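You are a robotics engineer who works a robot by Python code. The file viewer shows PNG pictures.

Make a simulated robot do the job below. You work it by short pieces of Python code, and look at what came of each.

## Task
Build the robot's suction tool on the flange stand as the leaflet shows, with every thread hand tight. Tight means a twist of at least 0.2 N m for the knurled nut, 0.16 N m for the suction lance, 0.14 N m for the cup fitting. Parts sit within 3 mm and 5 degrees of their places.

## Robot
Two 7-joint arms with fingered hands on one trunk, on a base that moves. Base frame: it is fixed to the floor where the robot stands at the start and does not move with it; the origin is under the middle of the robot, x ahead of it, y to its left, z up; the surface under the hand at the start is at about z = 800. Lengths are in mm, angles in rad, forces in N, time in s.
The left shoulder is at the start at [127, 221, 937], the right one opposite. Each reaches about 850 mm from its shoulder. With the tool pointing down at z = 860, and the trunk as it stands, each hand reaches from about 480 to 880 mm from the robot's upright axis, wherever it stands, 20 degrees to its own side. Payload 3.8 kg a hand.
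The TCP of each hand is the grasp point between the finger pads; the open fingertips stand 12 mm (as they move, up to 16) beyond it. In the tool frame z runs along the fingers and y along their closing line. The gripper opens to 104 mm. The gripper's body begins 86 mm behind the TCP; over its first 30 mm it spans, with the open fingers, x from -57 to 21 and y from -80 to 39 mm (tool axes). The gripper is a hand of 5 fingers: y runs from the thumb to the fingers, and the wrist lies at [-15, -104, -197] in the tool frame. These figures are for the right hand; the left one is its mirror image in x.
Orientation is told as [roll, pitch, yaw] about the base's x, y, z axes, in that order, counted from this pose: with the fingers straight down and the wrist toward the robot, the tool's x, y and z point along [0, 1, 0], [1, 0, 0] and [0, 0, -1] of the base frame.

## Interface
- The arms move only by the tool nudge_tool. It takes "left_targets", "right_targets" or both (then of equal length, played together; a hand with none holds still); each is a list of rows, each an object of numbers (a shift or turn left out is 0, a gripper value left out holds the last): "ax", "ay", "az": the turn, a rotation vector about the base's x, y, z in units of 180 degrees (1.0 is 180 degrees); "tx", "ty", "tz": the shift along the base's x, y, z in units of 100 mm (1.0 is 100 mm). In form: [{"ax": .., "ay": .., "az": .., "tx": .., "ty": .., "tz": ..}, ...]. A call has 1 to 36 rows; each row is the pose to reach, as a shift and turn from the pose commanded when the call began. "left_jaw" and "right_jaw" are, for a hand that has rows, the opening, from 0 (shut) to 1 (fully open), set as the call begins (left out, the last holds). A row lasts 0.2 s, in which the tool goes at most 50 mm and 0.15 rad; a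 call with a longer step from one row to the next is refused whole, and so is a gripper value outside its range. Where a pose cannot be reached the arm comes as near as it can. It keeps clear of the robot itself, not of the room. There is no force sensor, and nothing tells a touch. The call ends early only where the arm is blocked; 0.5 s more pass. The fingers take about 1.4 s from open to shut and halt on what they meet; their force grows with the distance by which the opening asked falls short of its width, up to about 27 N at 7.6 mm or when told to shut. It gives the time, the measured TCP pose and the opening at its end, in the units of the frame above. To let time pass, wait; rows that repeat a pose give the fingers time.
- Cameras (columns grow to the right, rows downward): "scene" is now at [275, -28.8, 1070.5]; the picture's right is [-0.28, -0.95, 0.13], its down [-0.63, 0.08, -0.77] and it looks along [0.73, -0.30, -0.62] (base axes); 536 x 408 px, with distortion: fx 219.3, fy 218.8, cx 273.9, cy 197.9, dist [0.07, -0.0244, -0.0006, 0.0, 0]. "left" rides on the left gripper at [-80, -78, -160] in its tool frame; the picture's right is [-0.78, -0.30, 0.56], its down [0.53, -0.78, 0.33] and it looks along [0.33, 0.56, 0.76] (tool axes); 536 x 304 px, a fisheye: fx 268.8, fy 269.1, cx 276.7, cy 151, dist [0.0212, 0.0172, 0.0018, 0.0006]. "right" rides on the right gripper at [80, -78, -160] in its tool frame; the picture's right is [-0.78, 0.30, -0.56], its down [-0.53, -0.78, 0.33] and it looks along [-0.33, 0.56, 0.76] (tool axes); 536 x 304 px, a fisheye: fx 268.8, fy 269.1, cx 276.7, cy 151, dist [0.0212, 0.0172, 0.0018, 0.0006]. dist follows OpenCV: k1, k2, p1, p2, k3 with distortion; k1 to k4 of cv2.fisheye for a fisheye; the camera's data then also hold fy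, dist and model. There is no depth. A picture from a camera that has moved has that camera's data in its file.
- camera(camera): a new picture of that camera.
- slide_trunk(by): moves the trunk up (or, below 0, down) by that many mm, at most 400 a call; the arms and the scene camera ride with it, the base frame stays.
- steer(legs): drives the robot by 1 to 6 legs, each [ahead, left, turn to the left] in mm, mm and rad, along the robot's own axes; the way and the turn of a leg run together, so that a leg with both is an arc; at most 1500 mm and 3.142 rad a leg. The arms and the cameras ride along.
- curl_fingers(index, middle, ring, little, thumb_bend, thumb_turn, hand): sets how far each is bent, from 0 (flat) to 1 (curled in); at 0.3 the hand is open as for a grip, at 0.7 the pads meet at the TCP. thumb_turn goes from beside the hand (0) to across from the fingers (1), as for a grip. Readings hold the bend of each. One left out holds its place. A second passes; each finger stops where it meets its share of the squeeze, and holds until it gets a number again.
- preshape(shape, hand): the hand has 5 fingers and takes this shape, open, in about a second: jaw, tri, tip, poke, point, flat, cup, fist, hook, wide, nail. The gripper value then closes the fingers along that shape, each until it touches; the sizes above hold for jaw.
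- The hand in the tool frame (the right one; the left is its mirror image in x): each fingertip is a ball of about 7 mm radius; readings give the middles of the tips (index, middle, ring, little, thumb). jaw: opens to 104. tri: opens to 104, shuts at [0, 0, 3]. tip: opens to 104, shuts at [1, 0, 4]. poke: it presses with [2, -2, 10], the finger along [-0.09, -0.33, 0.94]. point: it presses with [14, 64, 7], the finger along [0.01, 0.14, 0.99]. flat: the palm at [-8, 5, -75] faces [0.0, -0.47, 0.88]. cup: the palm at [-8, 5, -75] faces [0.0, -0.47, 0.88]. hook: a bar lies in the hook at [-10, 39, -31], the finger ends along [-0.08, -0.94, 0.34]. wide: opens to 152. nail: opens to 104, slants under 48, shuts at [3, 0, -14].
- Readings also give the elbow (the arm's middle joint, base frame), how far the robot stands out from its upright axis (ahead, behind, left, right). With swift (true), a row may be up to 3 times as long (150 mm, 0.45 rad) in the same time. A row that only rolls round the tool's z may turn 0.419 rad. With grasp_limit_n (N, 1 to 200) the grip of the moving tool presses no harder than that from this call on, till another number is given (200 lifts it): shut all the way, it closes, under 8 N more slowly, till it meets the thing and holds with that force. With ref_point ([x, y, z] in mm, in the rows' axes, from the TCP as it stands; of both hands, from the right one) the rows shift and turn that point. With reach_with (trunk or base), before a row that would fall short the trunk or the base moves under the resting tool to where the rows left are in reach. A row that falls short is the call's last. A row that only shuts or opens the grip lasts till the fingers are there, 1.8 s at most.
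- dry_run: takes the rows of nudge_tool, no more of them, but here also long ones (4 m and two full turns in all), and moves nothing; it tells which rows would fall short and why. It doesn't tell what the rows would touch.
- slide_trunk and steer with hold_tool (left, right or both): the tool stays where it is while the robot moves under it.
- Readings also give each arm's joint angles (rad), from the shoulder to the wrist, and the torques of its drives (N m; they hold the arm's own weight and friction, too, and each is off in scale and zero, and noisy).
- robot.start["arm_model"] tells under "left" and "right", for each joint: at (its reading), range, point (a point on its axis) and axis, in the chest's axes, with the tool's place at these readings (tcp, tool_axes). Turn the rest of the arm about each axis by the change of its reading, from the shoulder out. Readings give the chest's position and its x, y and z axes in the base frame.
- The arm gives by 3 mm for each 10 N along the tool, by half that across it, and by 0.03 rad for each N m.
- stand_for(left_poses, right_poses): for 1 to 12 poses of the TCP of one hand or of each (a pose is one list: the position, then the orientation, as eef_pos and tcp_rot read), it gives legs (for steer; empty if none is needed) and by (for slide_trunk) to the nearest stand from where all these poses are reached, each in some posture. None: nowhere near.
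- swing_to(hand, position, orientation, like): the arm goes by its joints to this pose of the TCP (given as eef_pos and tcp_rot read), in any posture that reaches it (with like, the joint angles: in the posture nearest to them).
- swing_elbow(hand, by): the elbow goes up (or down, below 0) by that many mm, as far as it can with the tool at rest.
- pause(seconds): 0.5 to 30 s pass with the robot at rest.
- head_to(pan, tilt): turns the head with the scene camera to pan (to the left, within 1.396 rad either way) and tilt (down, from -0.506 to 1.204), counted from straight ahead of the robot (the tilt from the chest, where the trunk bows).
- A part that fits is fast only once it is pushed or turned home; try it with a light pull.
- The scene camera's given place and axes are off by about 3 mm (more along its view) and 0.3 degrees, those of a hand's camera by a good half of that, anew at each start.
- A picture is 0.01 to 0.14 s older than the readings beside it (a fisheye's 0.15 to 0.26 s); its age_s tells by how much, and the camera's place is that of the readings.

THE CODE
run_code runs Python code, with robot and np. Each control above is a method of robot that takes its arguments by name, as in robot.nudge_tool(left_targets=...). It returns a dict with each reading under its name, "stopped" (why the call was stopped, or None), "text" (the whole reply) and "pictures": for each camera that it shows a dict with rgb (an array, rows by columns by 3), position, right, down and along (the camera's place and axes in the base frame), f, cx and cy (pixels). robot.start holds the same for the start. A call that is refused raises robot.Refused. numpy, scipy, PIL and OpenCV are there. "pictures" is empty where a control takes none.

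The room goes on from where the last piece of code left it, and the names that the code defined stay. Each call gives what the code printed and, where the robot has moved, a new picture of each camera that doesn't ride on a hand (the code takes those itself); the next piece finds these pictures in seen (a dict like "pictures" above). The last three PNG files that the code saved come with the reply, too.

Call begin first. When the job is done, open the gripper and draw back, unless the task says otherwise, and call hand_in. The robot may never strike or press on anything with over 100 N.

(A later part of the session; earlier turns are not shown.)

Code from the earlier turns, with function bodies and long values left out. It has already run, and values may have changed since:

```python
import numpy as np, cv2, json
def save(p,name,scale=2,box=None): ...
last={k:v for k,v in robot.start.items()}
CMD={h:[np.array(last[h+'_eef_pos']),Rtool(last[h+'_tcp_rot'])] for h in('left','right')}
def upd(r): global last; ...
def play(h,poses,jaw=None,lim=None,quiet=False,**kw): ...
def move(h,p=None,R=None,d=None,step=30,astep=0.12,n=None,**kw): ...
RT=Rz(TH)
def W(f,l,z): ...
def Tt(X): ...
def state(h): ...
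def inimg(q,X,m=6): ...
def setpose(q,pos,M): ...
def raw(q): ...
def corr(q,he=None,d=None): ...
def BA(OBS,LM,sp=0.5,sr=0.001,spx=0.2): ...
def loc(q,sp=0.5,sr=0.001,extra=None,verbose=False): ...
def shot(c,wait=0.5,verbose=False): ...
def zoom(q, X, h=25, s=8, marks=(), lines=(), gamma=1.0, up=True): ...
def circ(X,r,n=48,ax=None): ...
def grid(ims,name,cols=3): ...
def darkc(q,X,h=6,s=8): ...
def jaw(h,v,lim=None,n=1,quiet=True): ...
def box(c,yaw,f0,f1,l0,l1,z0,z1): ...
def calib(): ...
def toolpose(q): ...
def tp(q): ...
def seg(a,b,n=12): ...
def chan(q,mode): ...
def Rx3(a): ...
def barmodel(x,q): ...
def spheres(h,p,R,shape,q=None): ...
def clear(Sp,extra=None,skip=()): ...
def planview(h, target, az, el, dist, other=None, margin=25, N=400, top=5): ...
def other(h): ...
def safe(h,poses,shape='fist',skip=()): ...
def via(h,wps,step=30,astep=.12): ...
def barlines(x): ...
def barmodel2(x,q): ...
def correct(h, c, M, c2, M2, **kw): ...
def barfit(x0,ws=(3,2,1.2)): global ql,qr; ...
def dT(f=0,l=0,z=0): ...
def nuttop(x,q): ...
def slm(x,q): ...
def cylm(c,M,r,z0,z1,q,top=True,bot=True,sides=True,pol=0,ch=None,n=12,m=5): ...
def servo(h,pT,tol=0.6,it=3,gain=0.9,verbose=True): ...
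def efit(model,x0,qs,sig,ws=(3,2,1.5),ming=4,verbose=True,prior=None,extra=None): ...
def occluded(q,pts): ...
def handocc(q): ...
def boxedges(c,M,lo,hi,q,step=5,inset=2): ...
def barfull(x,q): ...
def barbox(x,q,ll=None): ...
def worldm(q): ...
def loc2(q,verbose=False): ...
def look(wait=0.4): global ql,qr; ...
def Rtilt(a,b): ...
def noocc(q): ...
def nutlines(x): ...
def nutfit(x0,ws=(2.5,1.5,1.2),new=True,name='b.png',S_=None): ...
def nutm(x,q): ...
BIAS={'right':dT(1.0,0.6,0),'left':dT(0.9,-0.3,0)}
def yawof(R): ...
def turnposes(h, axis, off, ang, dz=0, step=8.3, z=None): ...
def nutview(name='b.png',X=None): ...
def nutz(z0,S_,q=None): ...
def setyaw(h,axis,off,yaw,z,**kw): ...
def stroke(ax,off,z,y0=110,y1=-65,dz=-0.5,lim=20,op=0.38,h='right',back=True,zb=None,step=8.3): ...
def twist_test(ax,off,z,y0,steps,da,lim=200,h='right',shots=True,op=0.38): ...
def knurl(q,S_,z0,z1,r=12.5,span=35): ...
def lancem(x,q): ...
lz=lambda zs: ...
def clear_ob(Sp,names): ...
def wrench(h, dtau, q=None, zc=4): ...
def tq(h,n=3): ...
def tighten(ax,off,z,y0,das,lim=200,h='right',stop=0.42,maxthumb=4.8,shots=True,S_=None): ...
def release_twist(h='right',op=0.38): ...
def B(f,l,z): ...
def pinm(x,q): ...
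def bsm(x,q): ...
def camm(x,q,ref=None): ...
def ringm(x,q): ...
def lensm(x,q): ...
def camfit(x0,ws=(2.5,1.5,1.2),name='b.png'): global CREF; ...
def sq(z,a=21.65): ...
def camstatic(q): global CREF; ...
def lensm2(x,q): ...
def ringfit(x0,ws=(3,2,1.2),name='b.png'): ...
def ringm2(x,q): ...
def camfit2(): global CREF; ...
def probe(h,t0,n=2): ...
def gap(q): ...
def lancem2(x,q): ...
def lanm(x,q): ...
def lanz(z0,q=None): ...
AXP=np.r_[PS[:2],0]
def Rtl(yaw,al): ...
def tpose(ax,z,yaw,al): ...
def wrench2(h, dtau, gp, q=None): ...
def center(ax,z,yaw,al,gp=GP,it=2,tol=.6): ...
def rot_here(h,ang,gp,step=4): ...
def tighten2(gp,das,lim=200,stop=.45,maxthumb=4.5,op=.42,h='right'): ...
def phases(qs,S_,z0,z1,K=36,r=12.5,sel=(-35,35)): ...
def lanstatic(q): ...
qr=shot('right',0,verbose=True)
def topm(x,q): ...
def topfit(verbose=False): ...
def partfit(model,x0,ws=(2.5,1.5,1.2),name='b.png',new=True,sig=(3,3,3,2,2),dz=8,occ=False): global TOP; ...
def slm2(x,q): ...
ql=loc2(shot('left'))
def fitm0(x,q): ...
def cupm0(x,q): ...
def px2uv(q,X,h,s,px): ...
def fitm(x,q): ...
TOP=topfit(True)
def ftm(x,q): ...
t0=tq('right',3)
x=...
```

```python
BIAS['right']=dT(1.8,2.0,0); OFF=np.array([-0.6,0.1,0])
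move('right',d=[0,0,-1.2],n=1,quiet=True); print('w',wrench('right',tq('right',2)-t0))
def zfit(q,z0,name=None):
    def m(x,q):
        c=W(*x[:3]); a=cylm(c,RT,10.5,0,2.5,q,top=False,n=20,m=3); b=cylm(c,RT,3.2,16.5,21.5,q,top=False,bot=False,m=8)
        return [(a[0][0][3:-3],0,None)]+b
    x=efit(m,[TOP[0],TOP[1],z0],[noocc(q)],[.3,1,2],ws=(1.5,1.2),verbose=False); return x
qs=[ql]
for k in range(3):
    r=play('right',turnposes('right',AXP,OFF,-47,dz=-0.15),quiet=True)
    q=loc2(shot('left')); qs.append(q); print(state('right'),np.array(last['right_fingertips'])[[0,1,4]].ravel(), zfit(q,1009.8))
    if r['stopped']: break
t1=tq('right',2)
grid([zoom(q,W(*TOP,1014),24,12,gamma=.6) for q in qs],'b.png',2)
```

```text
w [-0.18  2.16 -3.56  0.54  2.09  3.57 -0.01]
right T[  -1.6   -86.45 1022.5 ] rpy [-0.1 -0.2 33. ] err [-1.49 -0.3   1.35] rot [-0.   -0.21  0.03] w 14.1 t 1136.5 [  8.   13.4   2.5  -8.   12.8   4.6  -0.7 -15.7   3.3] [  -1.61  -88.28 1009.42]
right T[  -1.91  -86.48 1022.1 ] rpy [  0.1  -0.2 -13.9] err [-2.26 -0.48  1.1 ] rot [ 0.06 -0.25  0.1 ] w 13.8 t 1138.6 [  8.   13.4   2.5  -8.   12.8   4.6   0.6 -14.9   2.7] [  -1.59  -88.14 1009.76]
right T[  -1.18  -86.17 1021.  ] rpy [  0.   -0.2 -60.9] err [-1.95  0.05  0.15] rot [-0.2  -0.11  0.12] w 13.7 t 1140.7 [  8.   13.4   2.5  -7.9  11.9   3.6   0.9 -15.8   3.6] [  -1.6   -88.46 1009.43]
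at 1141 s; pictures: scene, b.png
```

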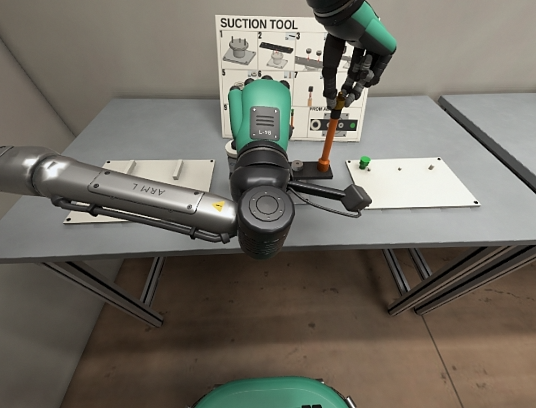

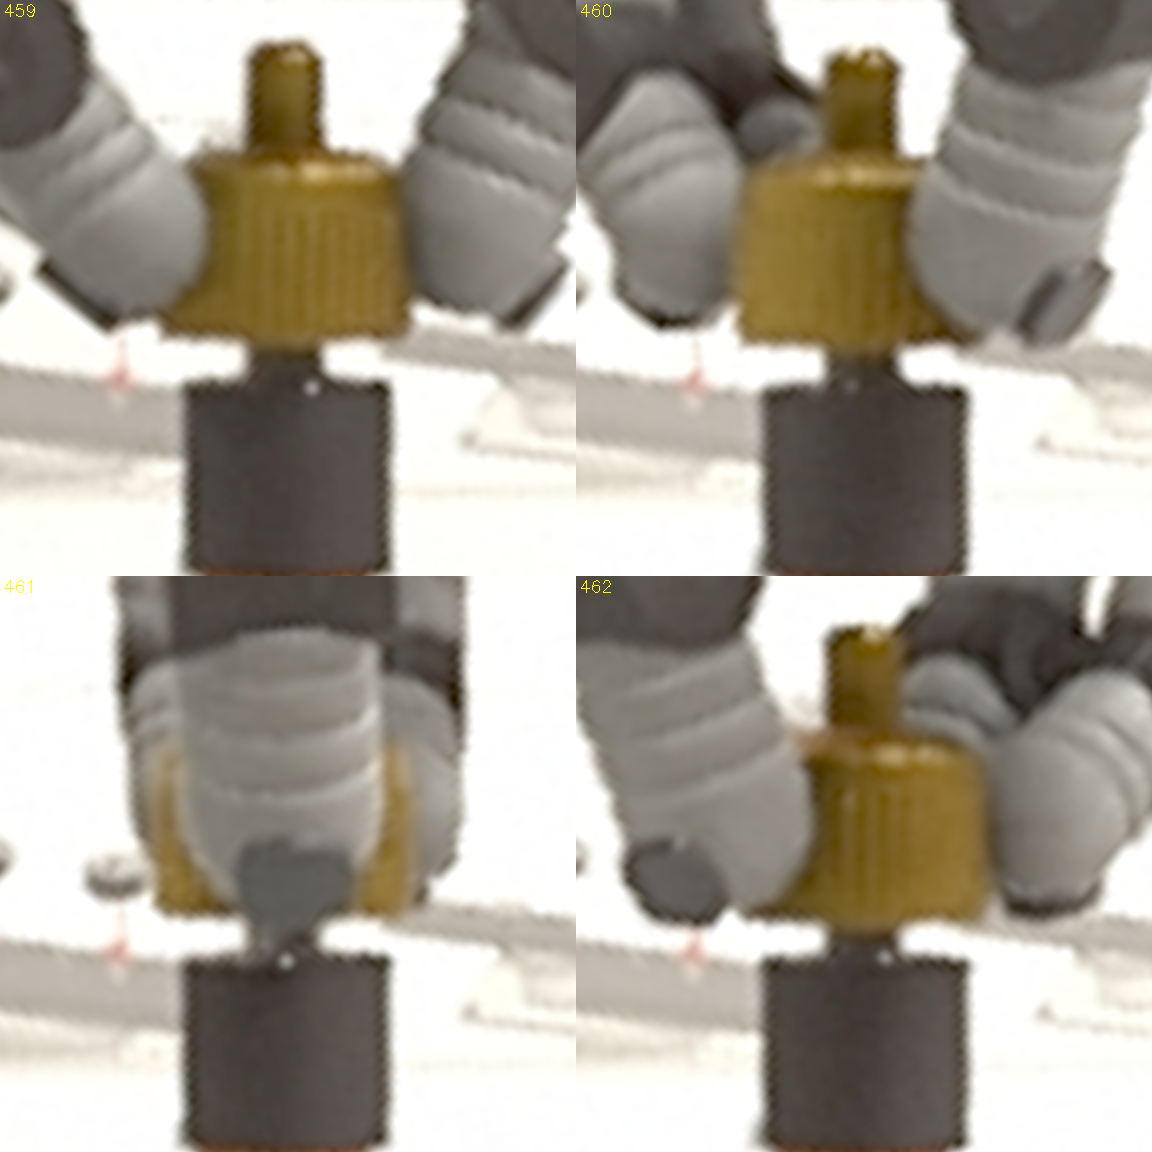

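```python
jaw('right',0.38,n=2); t2=tq('right',2); print('release',wrench('right',t1-t2))
play('right',setyaw('right',AXP,OFF,110,1021.0),quiet=True)
q=loc2(shot('left')); qs=[q]; zf=zfit(q,1009.4); print(zf)
for k in range(2):
    stroke(AXP,OFF,zf[2]+11.6,dz=-0.5,lim=12)
    q=loc2(shot('left')); qs.append(q); zf=zfit(q,zf[2]-.5); print('z',zf)
grid([zoom(q,W(*TOP,1014),24,10,gamma=.6) for q in qs],'b.png',3)
```

```text
release [ 2.23 -0.8  -2.77  1.54  1.78  2.79  0.03]
[  -1.6   -88.26 1009.4 ]
  end: right T[  -0.09  -87.99 1019.5 ] rpy [  0.4  -0.2 -65.1] err [-0.89 -1.74 -1.  ] rot [ 0.01 -0.44 -0.06] w 14.0 t 1155.1 
  tips [  8.7  14.5   3.7  -9.   15.    3.4   0.  -14.9   3.4] -> [  8.3  13.4   3.6  -9.   15.    3.4  -1.  -16.4   2.9]
  dtau [ 0.4   0.99 -0.59 -1.92 -0.79 -0.2   0.1 ] wrench [ 2.69 -2.75  0.98  1.27  3.64 -0.96  0.  ]
z [  -1.63  -88.28 1008.87]
  end: right T[  -0.08  -88.53 1019.  ] rpy [  0.1  -0.1 -65.2] err [-0.89 -2.27 -1.  ] rot [-0.06 -0.15 -0.23] w 11.7 t 1169.1 
  tips [  8.7  12.8   3.9  -8.8  12.8   3.3  -0.3 -15.7   3.1] -> [  8.9  12.3   4.1  -8.7  12.    3.6  -1.3 -15.7   3.1]
  dtau [ 0.04 -0.82  0.19 -1.23 -0.32  0.49  0.19] wrench [ 2.81  1.27 -0.02  3.08  0.04  0.03  0.09]
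z [  -1.61  -88.45 1007.95]
at 1177 s; pictures: scene, b.png
```

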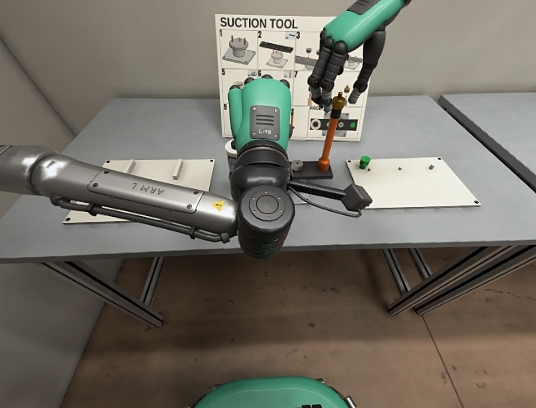

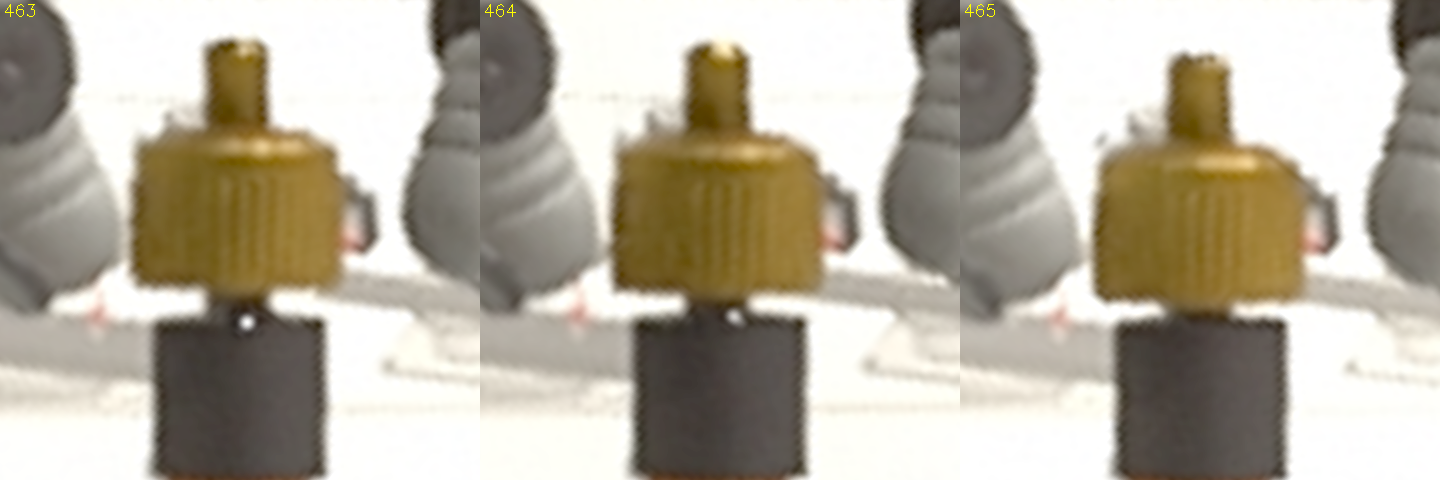

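```python
qs=[q]
for k in range(2):
    stroke(AXP,OFF,zf[2]+11.6,dz=-0.5,lim=11)
    q=loc2(shot('left')); qs.append(q); zf=zfit(q,zf[2]-.5); print('z',zf)
grid([zoom(q,W(*TOP,1014),24,10,gamma=.6) for q in qs],'b.png',3)
```

```text
end: right T[  -0.25  -87.08 1018.2 ] rpy [  0.3  -0.3 -65.3] err [-1.05 -0.83 -0.85] rot [-0.19 -0.4  -0.35] w 12.5 t 1184.7 
  tips [ 10.2  12.6   5.   -8.4  14.2   4.4   0.  -16.2   3.4] -> [  8.7  10.2   4.1  -8.6  13.1   3.4   0.  -16.2   3.4]
  dtau [ 0.18  0.76 -0.84 -0.51 -0.13 -0.62 -0.02] wrench [-0.86 -2.65  0.43 -1.89  2.05 -0.42  0.03]
z [  -1.59  -88.64 1006.77]
  end: right T[   0.07  -86.3  1017.1 ] rpy [  0.3   0.1 -64.9] err [-0.73 -0.04 -0.77] rot [ 0.23 -0.21  0.05] w 14.0 t 1199.7 
  tips [  9.2  14.2   4.   -8.   14.2   3.8   0.4 -15.7   2.7] -> [  9.2  13.6   2.7  -9.1  13.    3.3  -0.6 -16.    2.8]
  dtau [-0.36 -0.14 -0.25 -0.79 -0.24  0.14  0.05] wrench [ 1.59 -0.31 -0.52  1.3   0.96  0.52 -0.01]
z [  -1.63  -88.37 1006.88]
at 1207 s; pictures: scene, b.png
```

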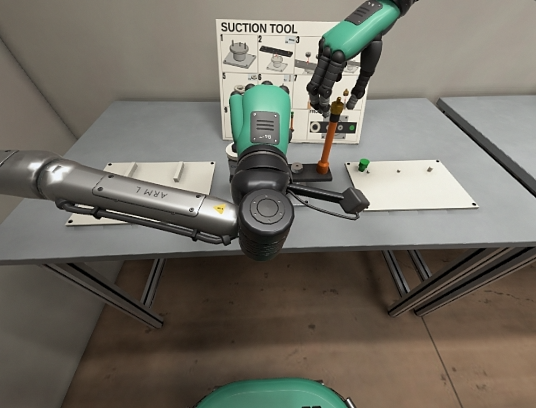

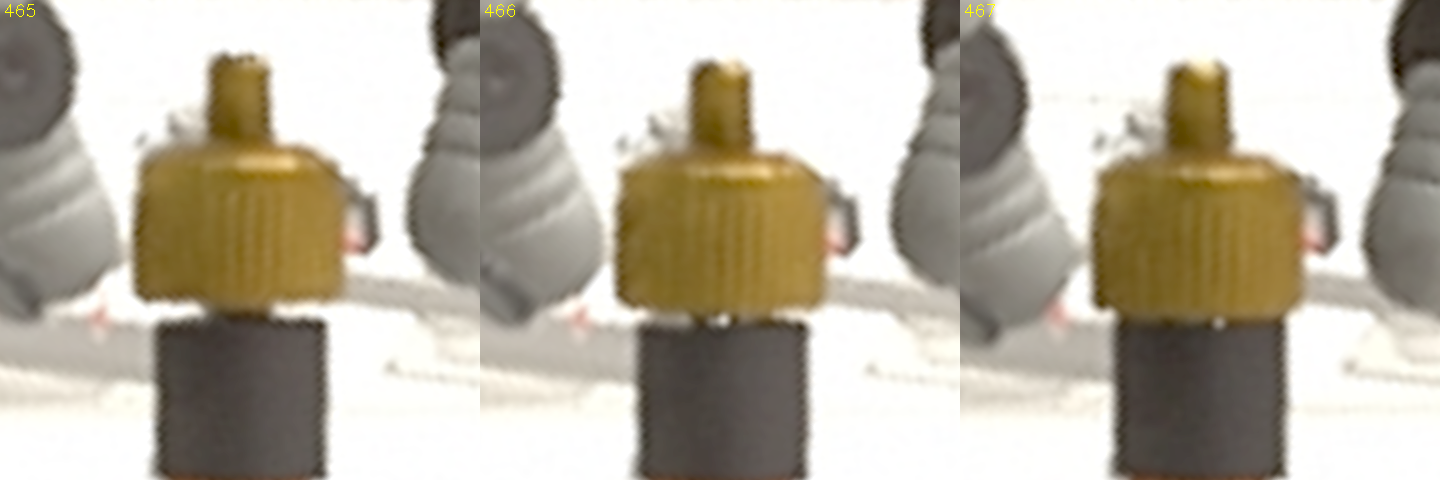

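```python
def shortturn(ang=44,lim=12,z=None):
    if yawof(CMD['right'][1])-ang<-67:
        play('right',setyaw('right',AXP,OFF,110,CMD['right'][0][2] if z is None else z),quiet=True)
    jaw('right',0,lim=lim,n=2)
    r=play('right',turnposes('right',AXP,OFF,-ang,dz=-.1),quiet=True)
    print('yaw',round(yawof(CMD['right'][1])),end=' ')
    return release_twist()
tot=0; qs=[]
for k in range(8):
    w=shortturn(z=1017.9); tot+=44
    if k%4==3 or w>0.1:
        q=loc2(shot('left')); qs.append(q); print('z',zfit(q,1006.3))
    if w>0.1: break
print(tot)
grid([zoom(q,W(*TOP,1014),24,10,gamma=.6) for q in qs],'b.png',3)
```

```text
yaw 66 release: j7 0.03 Ftool [ 0.57  1.44 -1.18] twist -0.02 tips [  9.2  14.8   3.1  -8.5  13.6   4.3   0.7 -14.6   3.1]
yaw 22 release: j7 -0.01 Ftool [-0.41  0.54 -0.48] twist -0.01 tips [  9.1  13.    4.2  -8.5  13.    3.3  -0.2 -16.4   3. ]
yaw -22 release: j7 0.11 Ftool [ 0.74  3.01 -1.64] twist 0.04 tips [  8.1  12.8   3.6  -8.6  13.    3.8   0.3 -14.3   2.8]
yaw -66 release: j7 0.05 Ftool [0.36 0.95 0.88] twist 0.04 tips [  8.   11.8   4.5  -9.9  11.3   3.1  -0.8 -16.4   2.9]
z [  -1.63  -88.49 1006.07]
yaw 66 release: j7 -0.09 Ftool [-2.44  0.93  0.42] twist -0.01 tips [  9.5  12.9   4.8  -8.7  13.2   4.6   0.8 -14.6   2.6]
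yaw 22 release: j7 0.12 Ftool [-0.84  0.85  0.39] twist 0.18 tips [  9.   12.5   3.1  -8.   13.2   2.7  -1.6 -14.9   3. ]
z [  -1.61  -88.6  1006.17]
264
at 1260 s; pictures: scene, b.png
```

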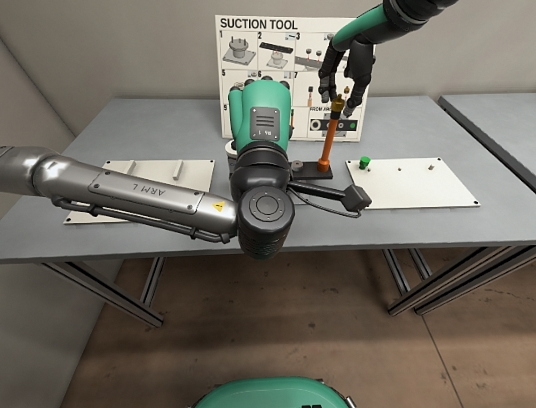

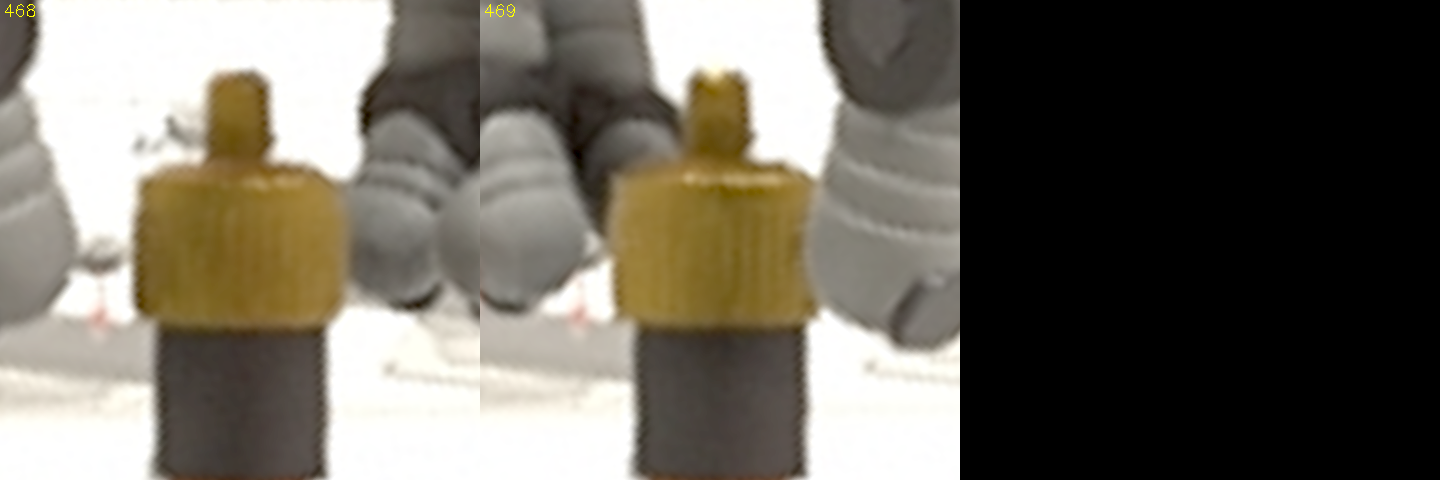

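```python
play('right',setyaw('right',AXP,OFF,85,1017.6),quiet=True)
gp=np.array([-0.5,0.3,3.5])
center(W(*TOP,0),1013.2,85,None,gp=gp)
out=tighten2(gp,[4,4,4,4,4,4],stop=.30,op=.38)
grid([zoom(q,W(*TOP,1014),20,9,gamma=.6) for q in out],'b.png',4)
```

```text
centre left [-0.08  0.48  0.73] 5
0 j7 0.09 F [-1.06  0.91  1.1 ] twist 0.03 tips [  8.6  14.1   4.   -8.8  12.9   3.   -0.4 -15.    2.6]
4 j7 0.18 F [-2.39  0.36  1.95] twist 0.09 tips [  7.6  13.9   4.2 -10.4  12.1   3.4  -1.7 -13.1   2.2]
8 j7 0.23 F [-1.54  1.46  2.47] twist 0.16 tips [  7.6  13.9   4.2 -10.4  12.1   3.4  -2.  -14.4   2.3]
12 j7 0.23 F [-0.65  1.87  2.29] twist 0.18 tips [  7.6  13.9   4.2 -10.4  12.1   3.4   2.  -14.    3.1]
16 j7 0.21 F [-0.41  1.67  0.9 ] twist 0.19 tips [  7.6  12.6   2.9 -10.4  12.1   3.4  -0.7 -15.2   2.8]
20 j7 0.28 F [0.03 1.87 2.12] twist 0.26 tips [  7.6  12.6   2.9 -10.4  12.1   3.4  -0.7 -15.6   2.5]
24 j7 0.17 F [2.09 0.7  1.  ] twist 0.24 tips [  7.6  12.6   2.9 -10.4  12.1   3.4  -0.7 -15.6   2.5]
release F [-0.42  0.39  1.72] twist 0.21
at 1282 s; pictures: scene, b.png
```

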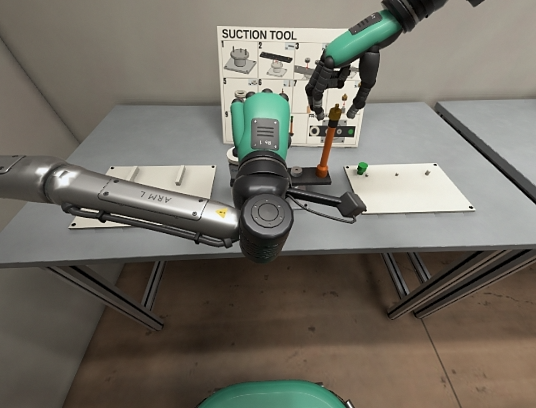

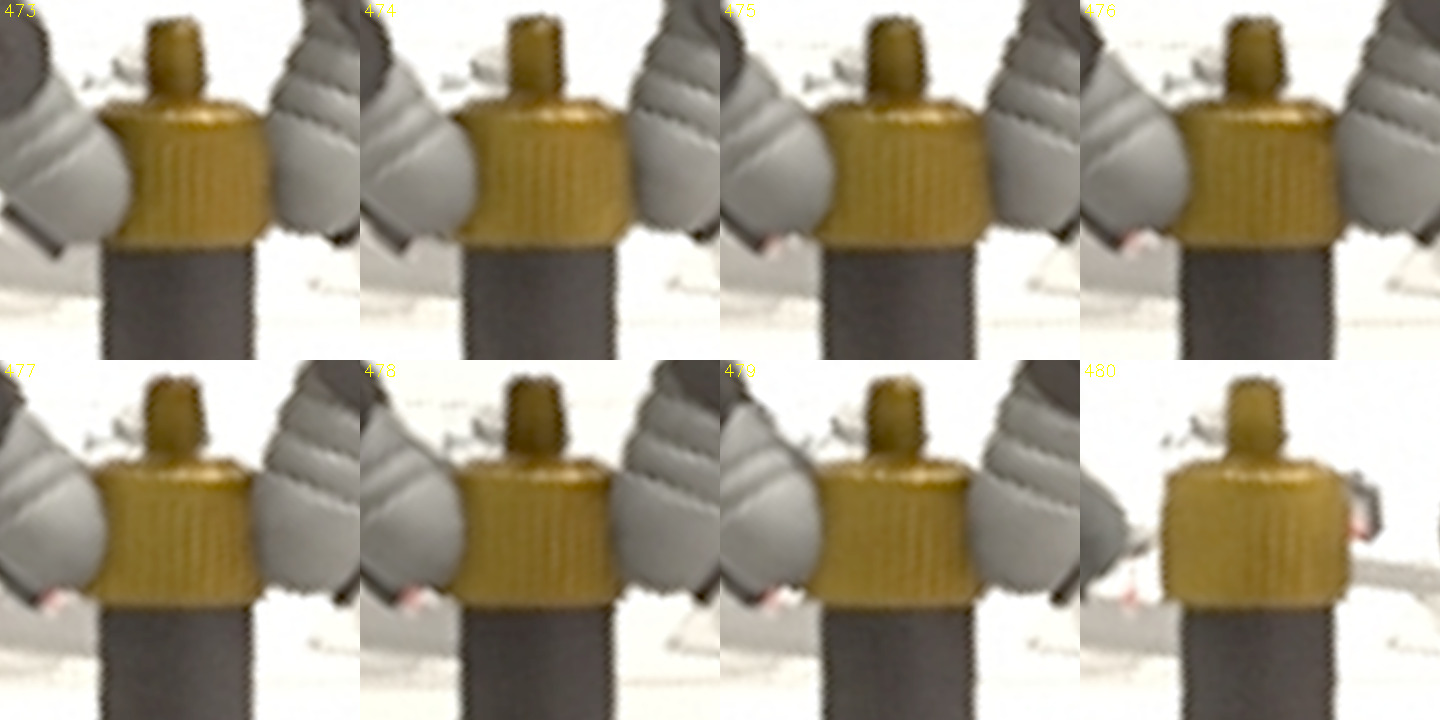

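```python
phases(out,TOP,1008,1017,K=36,r=10.5,sel=(-25,40))
center(W(*TOP,0),1013.2,85,None,gp=gp)
out2=tighten2(gp,[4,4,4,4,4,4],stop=.31,op=.38)
phases(out2,TOP,1008,1017,K=36,r=10.5,sel=(-25,40))
grid([zoom(q,W(*TOP,1014),20,9,gamma=.6) for q in out2],'b.png',4)
```

```text
[(-1.8, 97), (-0.6, 95), (0.1, 91), (0.9, 83), (0.1, 94), (2.3, 76), (4.3, 78), (2.8, 87)] [36, 37, 37, 37, 37, 38, 38, 35]
centre left [ 0.2  -0.54 -0.01] 2
0 j7 0.02 F [-1.21  0.1   0.89] twist -0.04 tips [ 10.4  12.2   3.7  -8.   12.8   4.1   0.8 -15.3   2.8]
4 j7 0.25 F [-3.53  2.32  0.37] twist 0.10 tips [ 12.1  15.2   5.3  -9.9   7.2   2.2   1.6 -12.7   2.1]
release F [-6.73  2.27  0.17] twist 0.12
[(2.0, 117), (4.3, 98), (2.4, 90)] [36, 37, 36]
at 1293 s; pictures: scene, b.png
```

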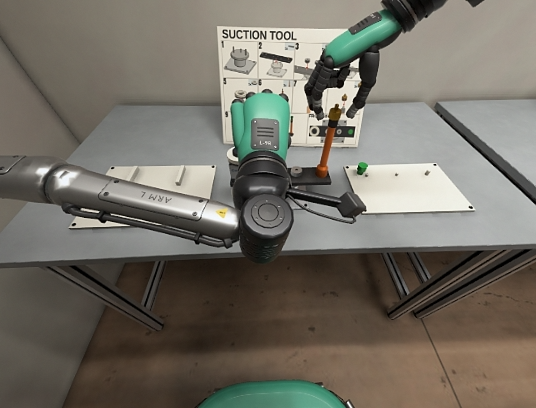

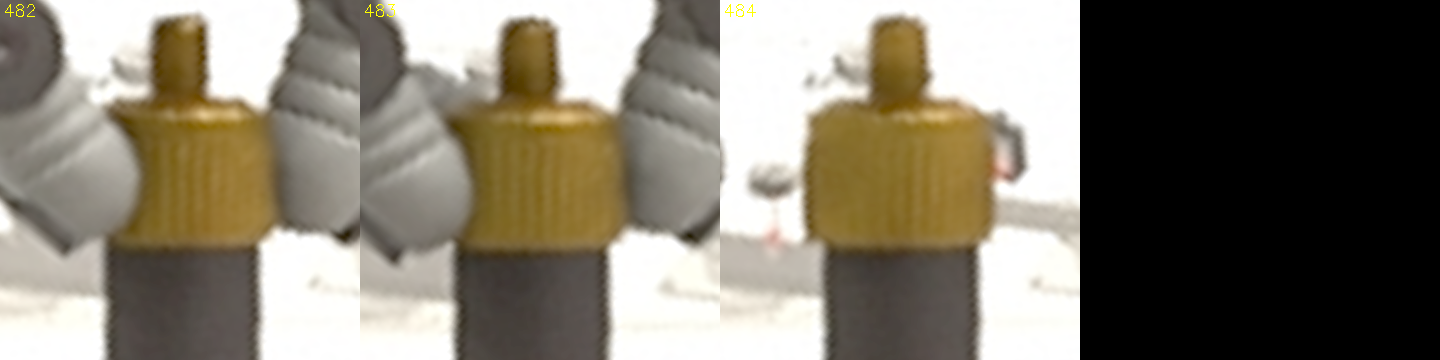

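```python
gp=np.array([-1.3,0.3,3.5])
def relfit(x0,model,name=None):
    q=noocc(loc2(shot('right'))); x=efit(lambda x,q:model([x[0],x[1],x0[2],0,0],q),x0[:2],[q],[3,3],ws=(2.5,1.5,1.2),verbose=False)
    p_,R_=toolpose(q); return x,p_,R_,q
for k in range(3):
    x,p_,R_,q=relfit([*TOP,1006.0],ftm); e=W(*x,1013.2)-(p_+R_@gp); print('fit',x,'err',RT.T@e,'in tool',R_.T@(W(*x,1013.2)-p_))
    if np.linalg.norm(e)<.5 or k==2: break
    move('right',d=e*.9,n=1,quiet=True)
out2=tighten2(gp,[4,4,4,4,4,4,4],stop=.31,op=.38)
phases(out2,TOP,1008,1017,K=36,r=10.5,sel=(-25,40))
grid([zoom(q,W(*TOP,1014),20,9,gamma=.6) for q in out2],'b.png',4)
```

```text
fit [ -0.91 -88.16] err [-0.2  -0.3  -1.28] in tool [-1.13 -0.01  4.78]
fit [ -1.04 -88.57] err [-0.16  0.33  0.57] in tool [-1.11  0.61  2.93]
fit [ -1.08 -88.4 ] err [-0.07  0.45  0.4 ] in tool [-1.19  0.74  3.1 ]
0 j7 -0.04 F [0.45 0.1  0.47] twist -0.04 tips [  9.2  12.5   4.4  -8.9  12.7   3.7  -1.  -15.2   2.9]
4 j7 0.01 F [ 0.67 -0.36  0.85] twist 0.04 tips [  9.2  12.5   4.4  -8.9  12.7   3.7  -0.9 -15.3   2.5]
8 j7 0.12 F [-0.65  0.54 -1.11] twist 0.12 tips [  2.7  13.9   4.7  -8.1  12.7   3.7  -1.7 -16.1   3.7]
release F [-3.08  1.01 -0.24] twist 0.07
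[(2.4, 107), (2.6, 86), (3.0, 102), (3.3, 95)] [36, 37, 37, 36]
at 1308 s; pictures: scene, b.png
```

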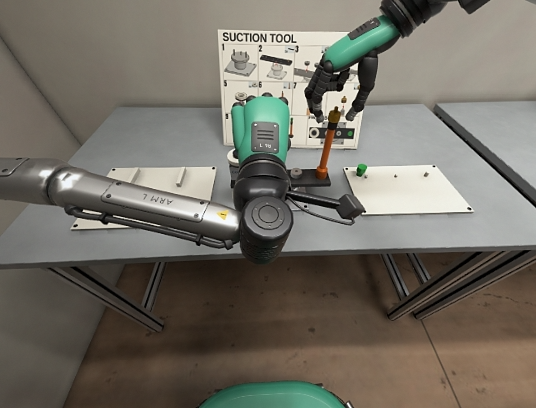

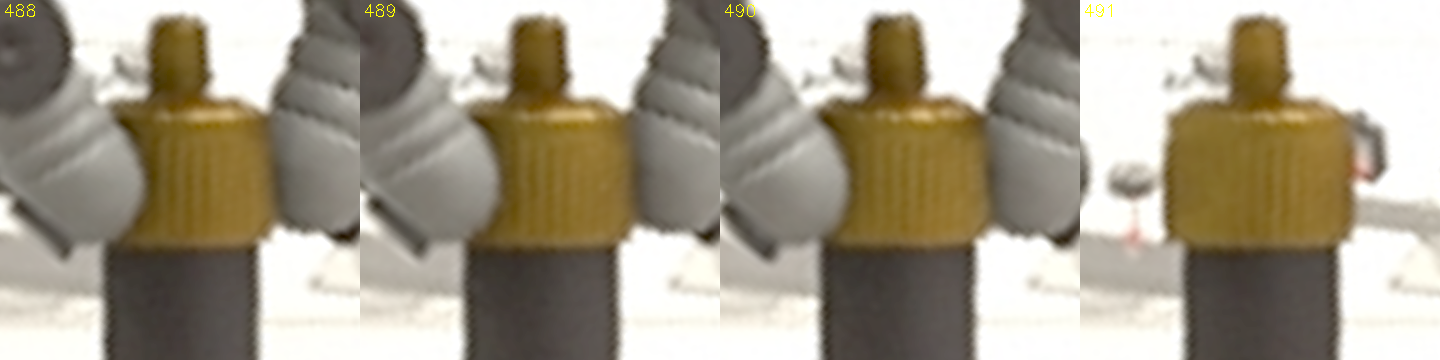

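```python
for k in range(2):
    x,p_,R_,q=relfit([*TOP,1006.0],ftm); e=W(*x,1013.2)-(p_+R_@gp); print('fit',x,'err',RT.T@e,'in tool',R_.T@(W(*x,1013.2)-p_))
    if np.linalg.norm(e)<.7 or k==1: break
    move('right',d=e*.9,n=1,quiet=True)
out2=tighten2(gp,[8,4,4,4,4,4],stop=.32,maxthumb=8,op=.38)
phases(out2,TOP,1008,1017,K=36,r=10.5,sel=(-25,40))
grid([zoom(q,W(*TOP,1014),20,9,gamma=.6) for q in out2],'b.png',4)
```

```text
fit [ -1.  -88.3] err [-0.01  0.1   0.11] in tool [-1.28  0.4   3.39]
0 j7 0.00 F [-0.23  0.13  0.5 ] twist -0.02 tips [ 10.5  12.3   4.4 -10.   12.7   2.4   0.8 -14.4   2.9]
8 j7 0.03 F [0.44 0.16 1.87] twist 0.03 tips [ 15.2   8.3   3.8  -7.7  13.1   3.3  -1.1 -14.6   2. ]
12 j7 -0.01 F [2.71 0.21 1.45] twist 0.08 tips [ 14.4   9.    2.8  -6.9  13.1   3.    4.4 -14.3   2.1]
16 j7 -0.06 F [2.07 0.85 1.04] twist -0.03 tips [  9.8   7.1   2.5  -8.9  13.3   3.7   1.2 -15.3   2.9]
20 j7 -0.03 F [3.56 0.68 0.89] twist 0.06 tips [ 11.8   8.4   4.3  -6.8  14.1   4.    1.2 -15.3   2.9]
24 j7 -0.06 F [5.47 0.08 0.9 ] twist 0.10 tips [ 11.    7.8   3.2  -6.8  14.1   4.   -0.4 -14.4   1.6]
28 j7 -0.33 F [  0.21 -10.12  -1.48] twist -0.01 tips [ 6.8  4.8  3.6 -6.4  5.7  1.6 13.5  2.9 -2.9]
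release F [ -4.51 -10.05  -1.52] twist -0.04
[(1.5, 105), (3.1, 107), (2.1, 113), (3.3, 62), (3.4, 65), (3.6, 60), (-1.3, 109), (1.1, 65)] [37, 37, 38, 38, 39, 38, 36, 35]
at 1326 s; pictures: scene, b.png
```

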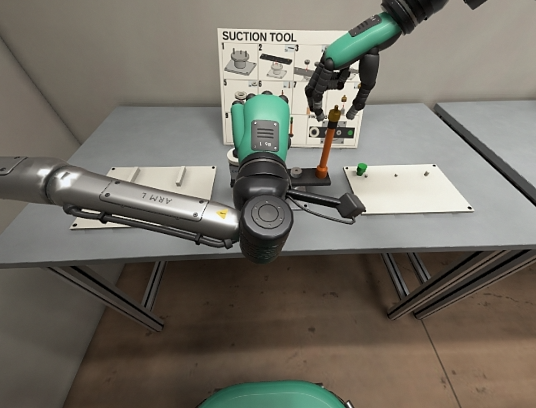

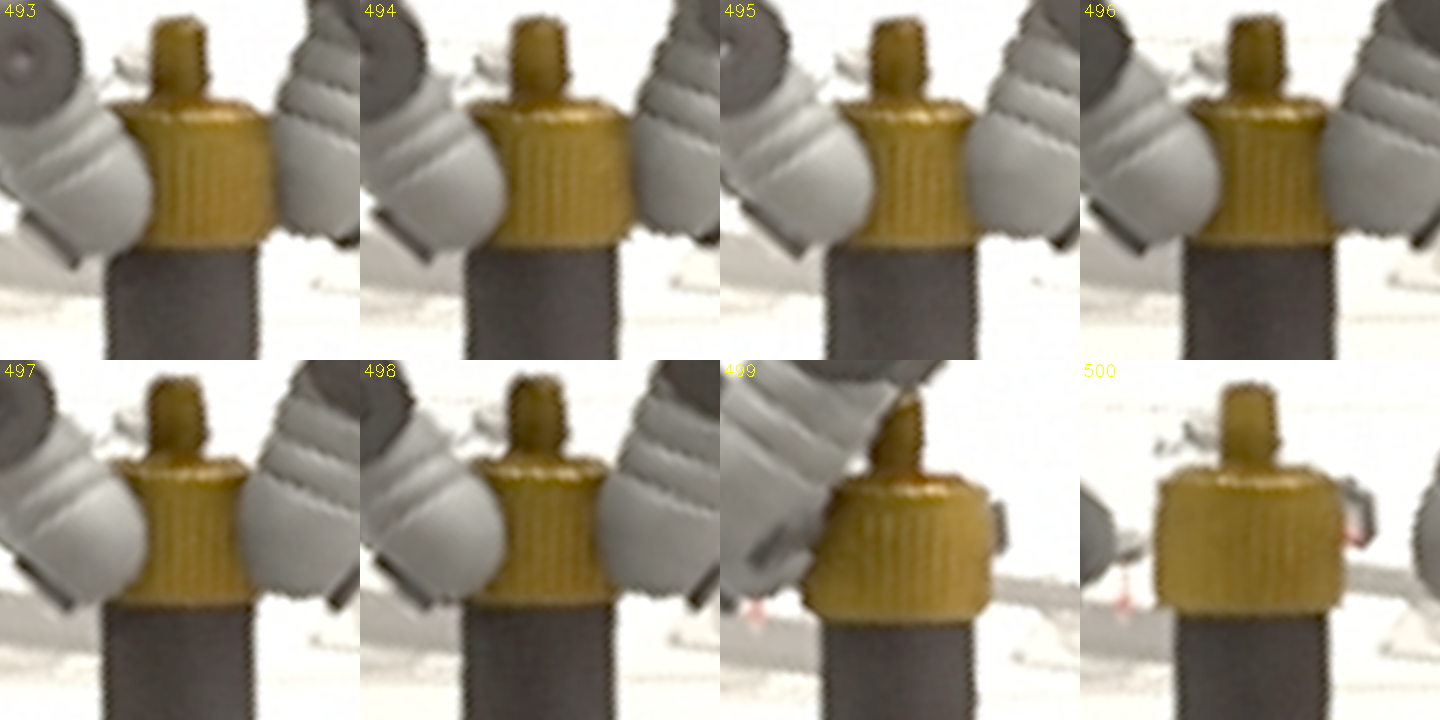

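```python
look(); print('top',topfit(True),'zfit',zfit(ql,1006.1))
print(state('right'),state('left'))
save(ql,'a.png',2)
grid([zoom(q,W(*TOP,1005),30,10,gamma=.6,lines=[m[0] for m in ftm([*TOP,1006,0,0],q)]+[(m[0],(0,0,255)) for m in topm(TOP,q)]) for q in (ql,qr)],'b.png',2)
```

```text
fit [ -1.52 -88.56] sd [0.13 0.09] n 53 med px 0.32
top [ -1.52 -88.56] zfit [  -1.62  -88.5  1005.58]
right T[  -0.97  -89.01 1016.8 ] rpy [ 0.3 -0.2 85.1] err [-0.71 -2.81 -0.37] rot [0.25 0.27 0.05] w 40.1 t 1326.2 left T[ -34.65   34.32 1015.1 ] rpy [  9.7 -60.   -7.8] err [-1.65 -0.68 -0.9 ] rot [-0.13 -0.03  0.01] w 95.9 t 1326.2
at 1326 s; pictures: scene, a.png, b.png
```

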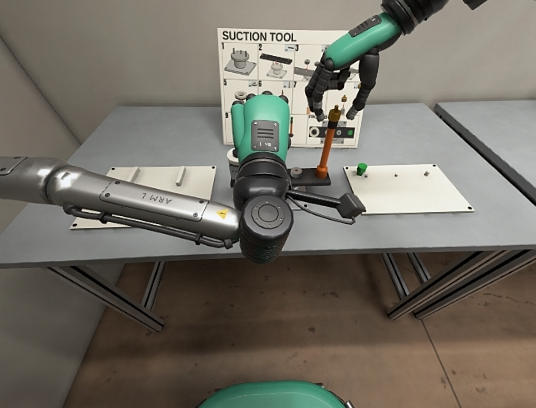

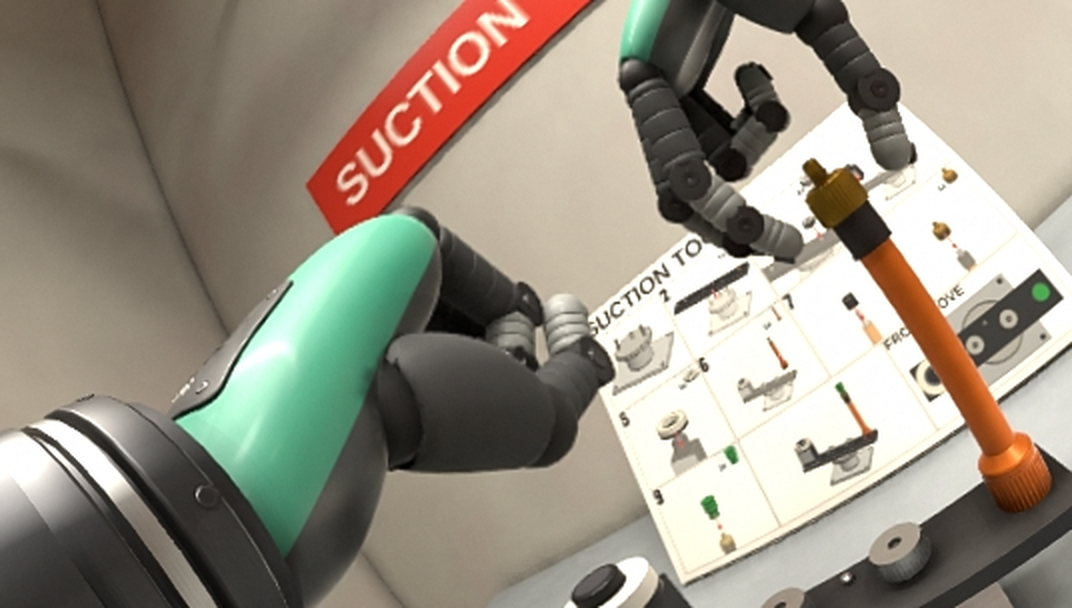

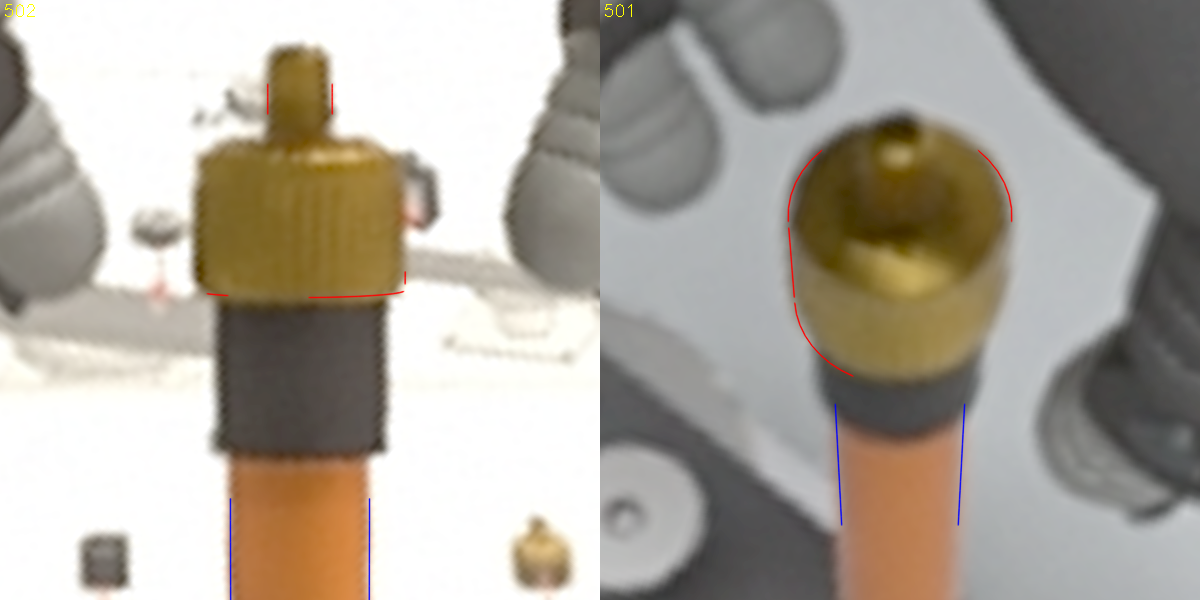

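```python
def tighten3(gp,das,lim=17,stop=.32,op=.38,h='right'):
    play(h,rot_here(h,3,gp),quiet=True); play(h,rot_here(h,-3,gp),quiet=True)
    t0=tq(h,3); jaw(h,0,lim=7,n=2); jaw(h,0,lim=lim,n=2); out=[]; a=0
    for da in [0]+list(das):
        if da: play(h,rot_here(h,-da,gp),quiet=True); a+=da
        t=tq(h,3); F=np.array(last[h+'_fingertips'])[[0,1,4]]; w=wrench2(h,t-t0,gp)
        print(a,'j7 %.2f'%(t-t0)[6],'F',w[:3],'twist %.2f'%w[3],'tips',F.ravel()); out.append(shot('left',0))
        if min(F[0,1],F[1,1])<9.7 or F[2,1]>-12 or w[3]>stop: break
    t1=tq(h,4); jaw(h,op,n=2); upd(robot.pause(seconds=0.5)); t2=tq(h,4); w=wrench2(h,t1-t2,gp); print('release F',w[:3],'twist %.2f'%w[3],'j7 %.2f'%(t1-t2)[6])
    out.append(shot('left',0)); play(h,rot_here(h,a,gp,8),quiet=True)
    return out
gp=np.array([-0.3,0.3,3.5])
for k in range(3):
    x,p_,R_,q=relfit([*TOP,1006.0],ftm); e=W(*x,1013.0)-(p_+R_@gp); print('fit',x,'err',RT.T@e,'in tool',R_.T@(W(*x,1013.0)-p_))
    if np.linalg.norm(e)<.5 or k==2: break
    move('right',d=e*.9,n=1,quiet=True)
out2=tighten3(gp,[5,5,5,5,5,5])
phases(out2,TOP,1008,1017,K=36,r=10.5,sel=(-25,40))
grid([zoom(q,W(*TOP,1014),20,9,gamma=.6) for q in out2],'b.png',4)
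```

```text
fit [ -1.19 -88.42] err [ 1.24  0.51 -0.59] in tool [-1.49  0.92  4.09]
fit [ -1.25 -88.67] err [-0.33 -0.58  0.65] in tool [-0.02 -0.3   2.85]
fit [ -1.27 -88.6 ] err [-0.28  0.65  0.3 ] in tool [0.03 0.92 3.2 ]
0 j7 0.01 F [ 0.29 -0.11 -0.05] twist 0.03 tips [  8.5  13.6   4.8  -9.2  11.6   4.7   0.9 -15.    3.4]
5 j7 0.00 F [ 0.87  0.07 -0.62] twist 0.04 tips [  9.8  12.3   4.2  -8.2  11.7   4.1  -0.8 -15.5   2.6]
10 j7 0.01 F [ 0.7   0.28 -0.17] twist 0.04 tips [  9.2  12.2   4.4  -8.8  12.5   3.1  -0.8 -15.5   2.6]
15 j7 0.11 F [1.61 0.33 0.25] twist 0.18 tips [  9.2  12.2   4.4  -9.   12.4   4.4  -1.2 -14.7   2.9]
20 j7 -0.19 F [ 2.72 -5.94 -0.7 ] twist 0.06 tips [ 7.5  6.6  3.4 -8.9  9.1  2.8 15.3  3.8 -3.1]
release F [ 1.45 -9.4   0.03] twist -0.04 j7 -0.32
[(-0.0, 89), (0.6, 89), (-0.0, 97), (1.6, 92), (3.0, 136), (1.9, 95)] [37, 38, 38, 38, 36, 36]
at 1348 s; pictures: scene, b.png
```

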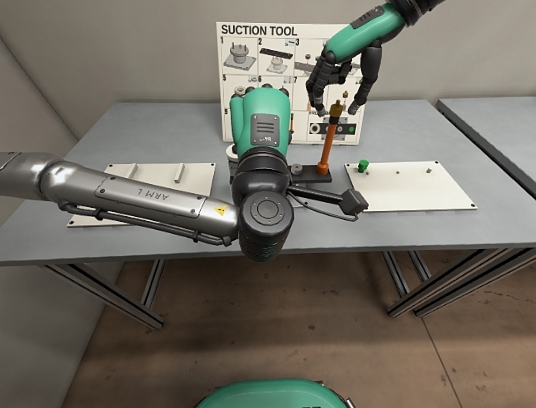

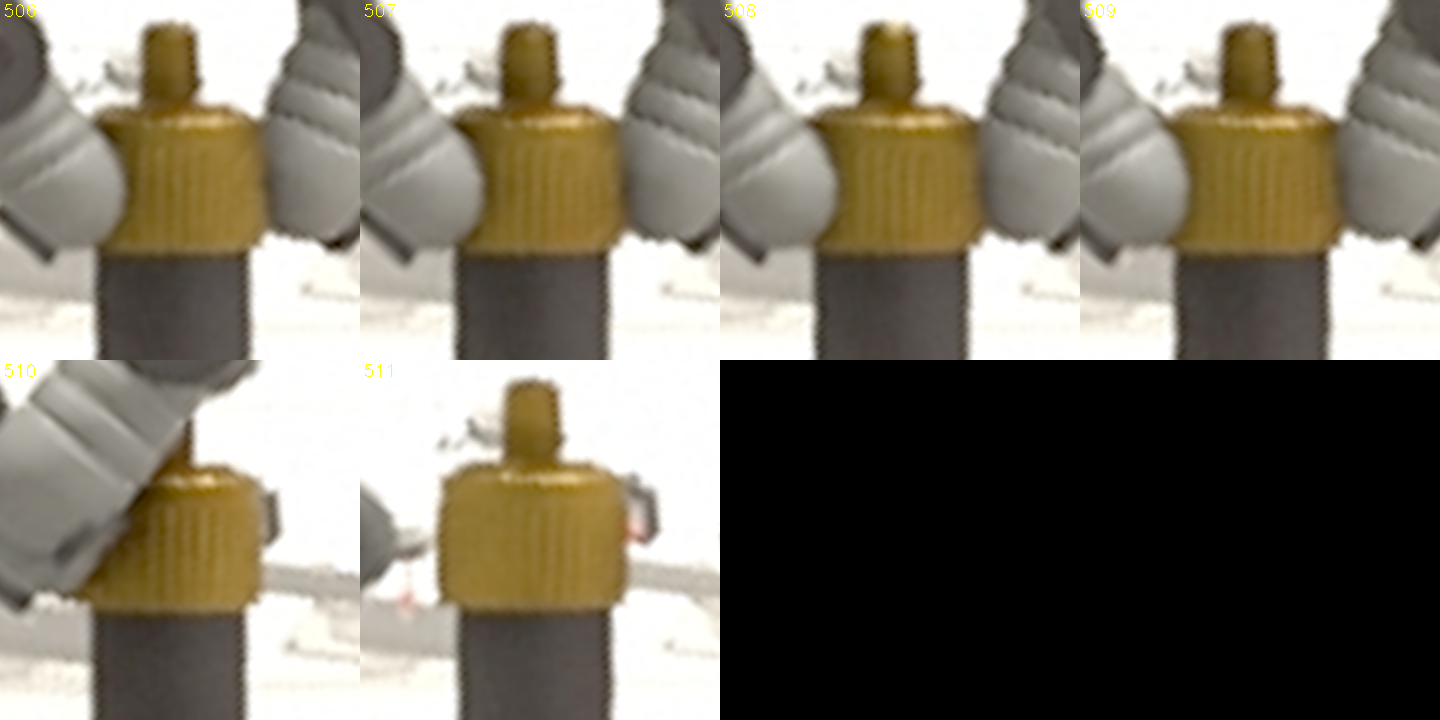

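```python
def tighten4(gp,das,lim=200,stop=.27,op=.38,h='right',Fx=-1.2):
    play(h,rot_here(h,3,gp),quiet=True); play(h,rot_here(h,-3,gp),quiet=True)
    p00,R00=CMD[h][0].copy(),CMD[h][1].copy()
    t0=tq(h,4); jaw(h,0,lim=7,n=2); jaw(h,0,lim=lim,n=2); out=[]; a=0; dx=0
    for da in [0]+list(das):
        if da:
            (p,R),=rot_here(h,-da,gp,step=9); play(h,[(p+R@np.array([dx,0,0]),R)],quiet=True); a+=da
        t=tq(h,3); F=np.array(last[h+'_fingertips'])[[0,1,4]]; w=wrench2(h,t-t0,gp)
        dx=float(np.clip((Fx-w[0])*.25-.1,-.7,.4))
        print(a,'j7 %.2f'%(t-t0)[6],'F',w[:3],'twist %.2f'%w[3],'tips',F.ravel(),'dx %.2f'%dx); out.append(shot('left',0))
        if min(F[0,1],F[1,1])<9.7 or F[2,1]>-12 or w[3]>stop or w[0]>2: break
    t1=tq(h,4); jaw(h,op,n=2); upd(robot.pause(seconds=0.5)); t2=tq(h,4); w=wrench2(h,t1-t2,gp); print('release F',w[:3],'twist %.2f'%w[3],'j7 %.2f'%(t1-t2)[6])
    out.append(shot('left',0)); move(h,p=p00,R=R00,quiet=True)
    return out
gp=np.array([0.2,0.3,3.5])
for k in range(3):
    x,p_,R_,q=relfit([*TOP,1006.0],ftm); e=W(*x,1013.0)-(p_+R_@gp); print('fit',x,'err',RT.T@e,'in tool',R_.T@(W(*x,1013.0)-p_))
    if np.linalg.norm(e)<.6 or k==2: break
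    move('right',d=e*.8,n=1,quiet=True)
out2=tighten4(gp,[4,4,3,3,3,3,3,3])
phases(out2,TOP,1008,1017,K=36,r=10.5,sel=(-25,40))
grid([zoom(q,W(*TOP,1014),20,7,gamma=.6) for q in out2],'b.png',5)
```

```text
fit [ -0.78 -88.16] err [ 0.65  0.14 -0.55] in tool [-0.44  0.51  4.05]
fit [ -1.18 -88.66] err [-0.22 -0.03  0.69] in tool [0.42 0.25 2.81]
fit [ -1.35 -88.96] err [-0.63 -0.27  0.34] in tool [ 0.8  -0.03  3.16]
0 j7 0.06 F [-1.57  0.19  0.91] twist -0.01 tips [ 10.6  13.5   3.8  -7.5  12.5   4.2   0.8 -14.5   1.5] dx -0.01
4 j7 0.08 F [-1.54  0.72  0.49] twist 0.01 tips [ 10.6  13.5   3.8  -7.5  12.5   4.2  -0.1 -14.3   1.6] dx -0.01
8 j7 0.14 F [-1.78  1.83  0.25] twist 0.05 tips [  9.6  14.    3.9  -7.5  12.5   4.2  -0.4 -14.1   1.5] dx 0.04
11 j7 0.18 F [-1.19  1.12  0.17] twist 0.15 tips [  9.6  14.    3.9  -7.5  12.5   4.2  -0.2 -13.6   1.2] dx -0.10
14 j7 0.26 F [-1.67  0.59  0.74] twist 0.24 tips [  9.2  15.8   3.6  -5.9  11.3   2.2  -0.1 -14.1   1.8] dx 0.02
17 j7 0.29 F [-2.72  1.94  0.12] twist 0.20 tips [  9.2  15.8   3.6  -7.5  11.6   3.    0.3 -14.1   1.7] dx 0.28
20 j7 0.38 F [-3.37  3.34 -0.22] twist 0.25 tips [  7.   13.9   3.9  -7.5  11.6   3.    0.2 -13.9   1.3] dx 0.40
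23 j7 0.46 F [-3.46  3.55 -0.01] twist 0.34 tips [  7.   13.9   3.9  -7.5  11.6   3.    0.2 -13.9   1.3] dx 0.40
release F [-4.53  3.38  0.37] twist 0.30 j7 0.46
[(1.9, 89), (2.4, 93), (2.7, 90), (2.2, 101), (4.6, 84), (-5.0, 89), (3.5, 98), (-4.1, 88), (4.2, 91)] [37, 37, 37, 37, 38, 37, 37, 37, 36]
at 1374 s; pictures: scene, b.png
```

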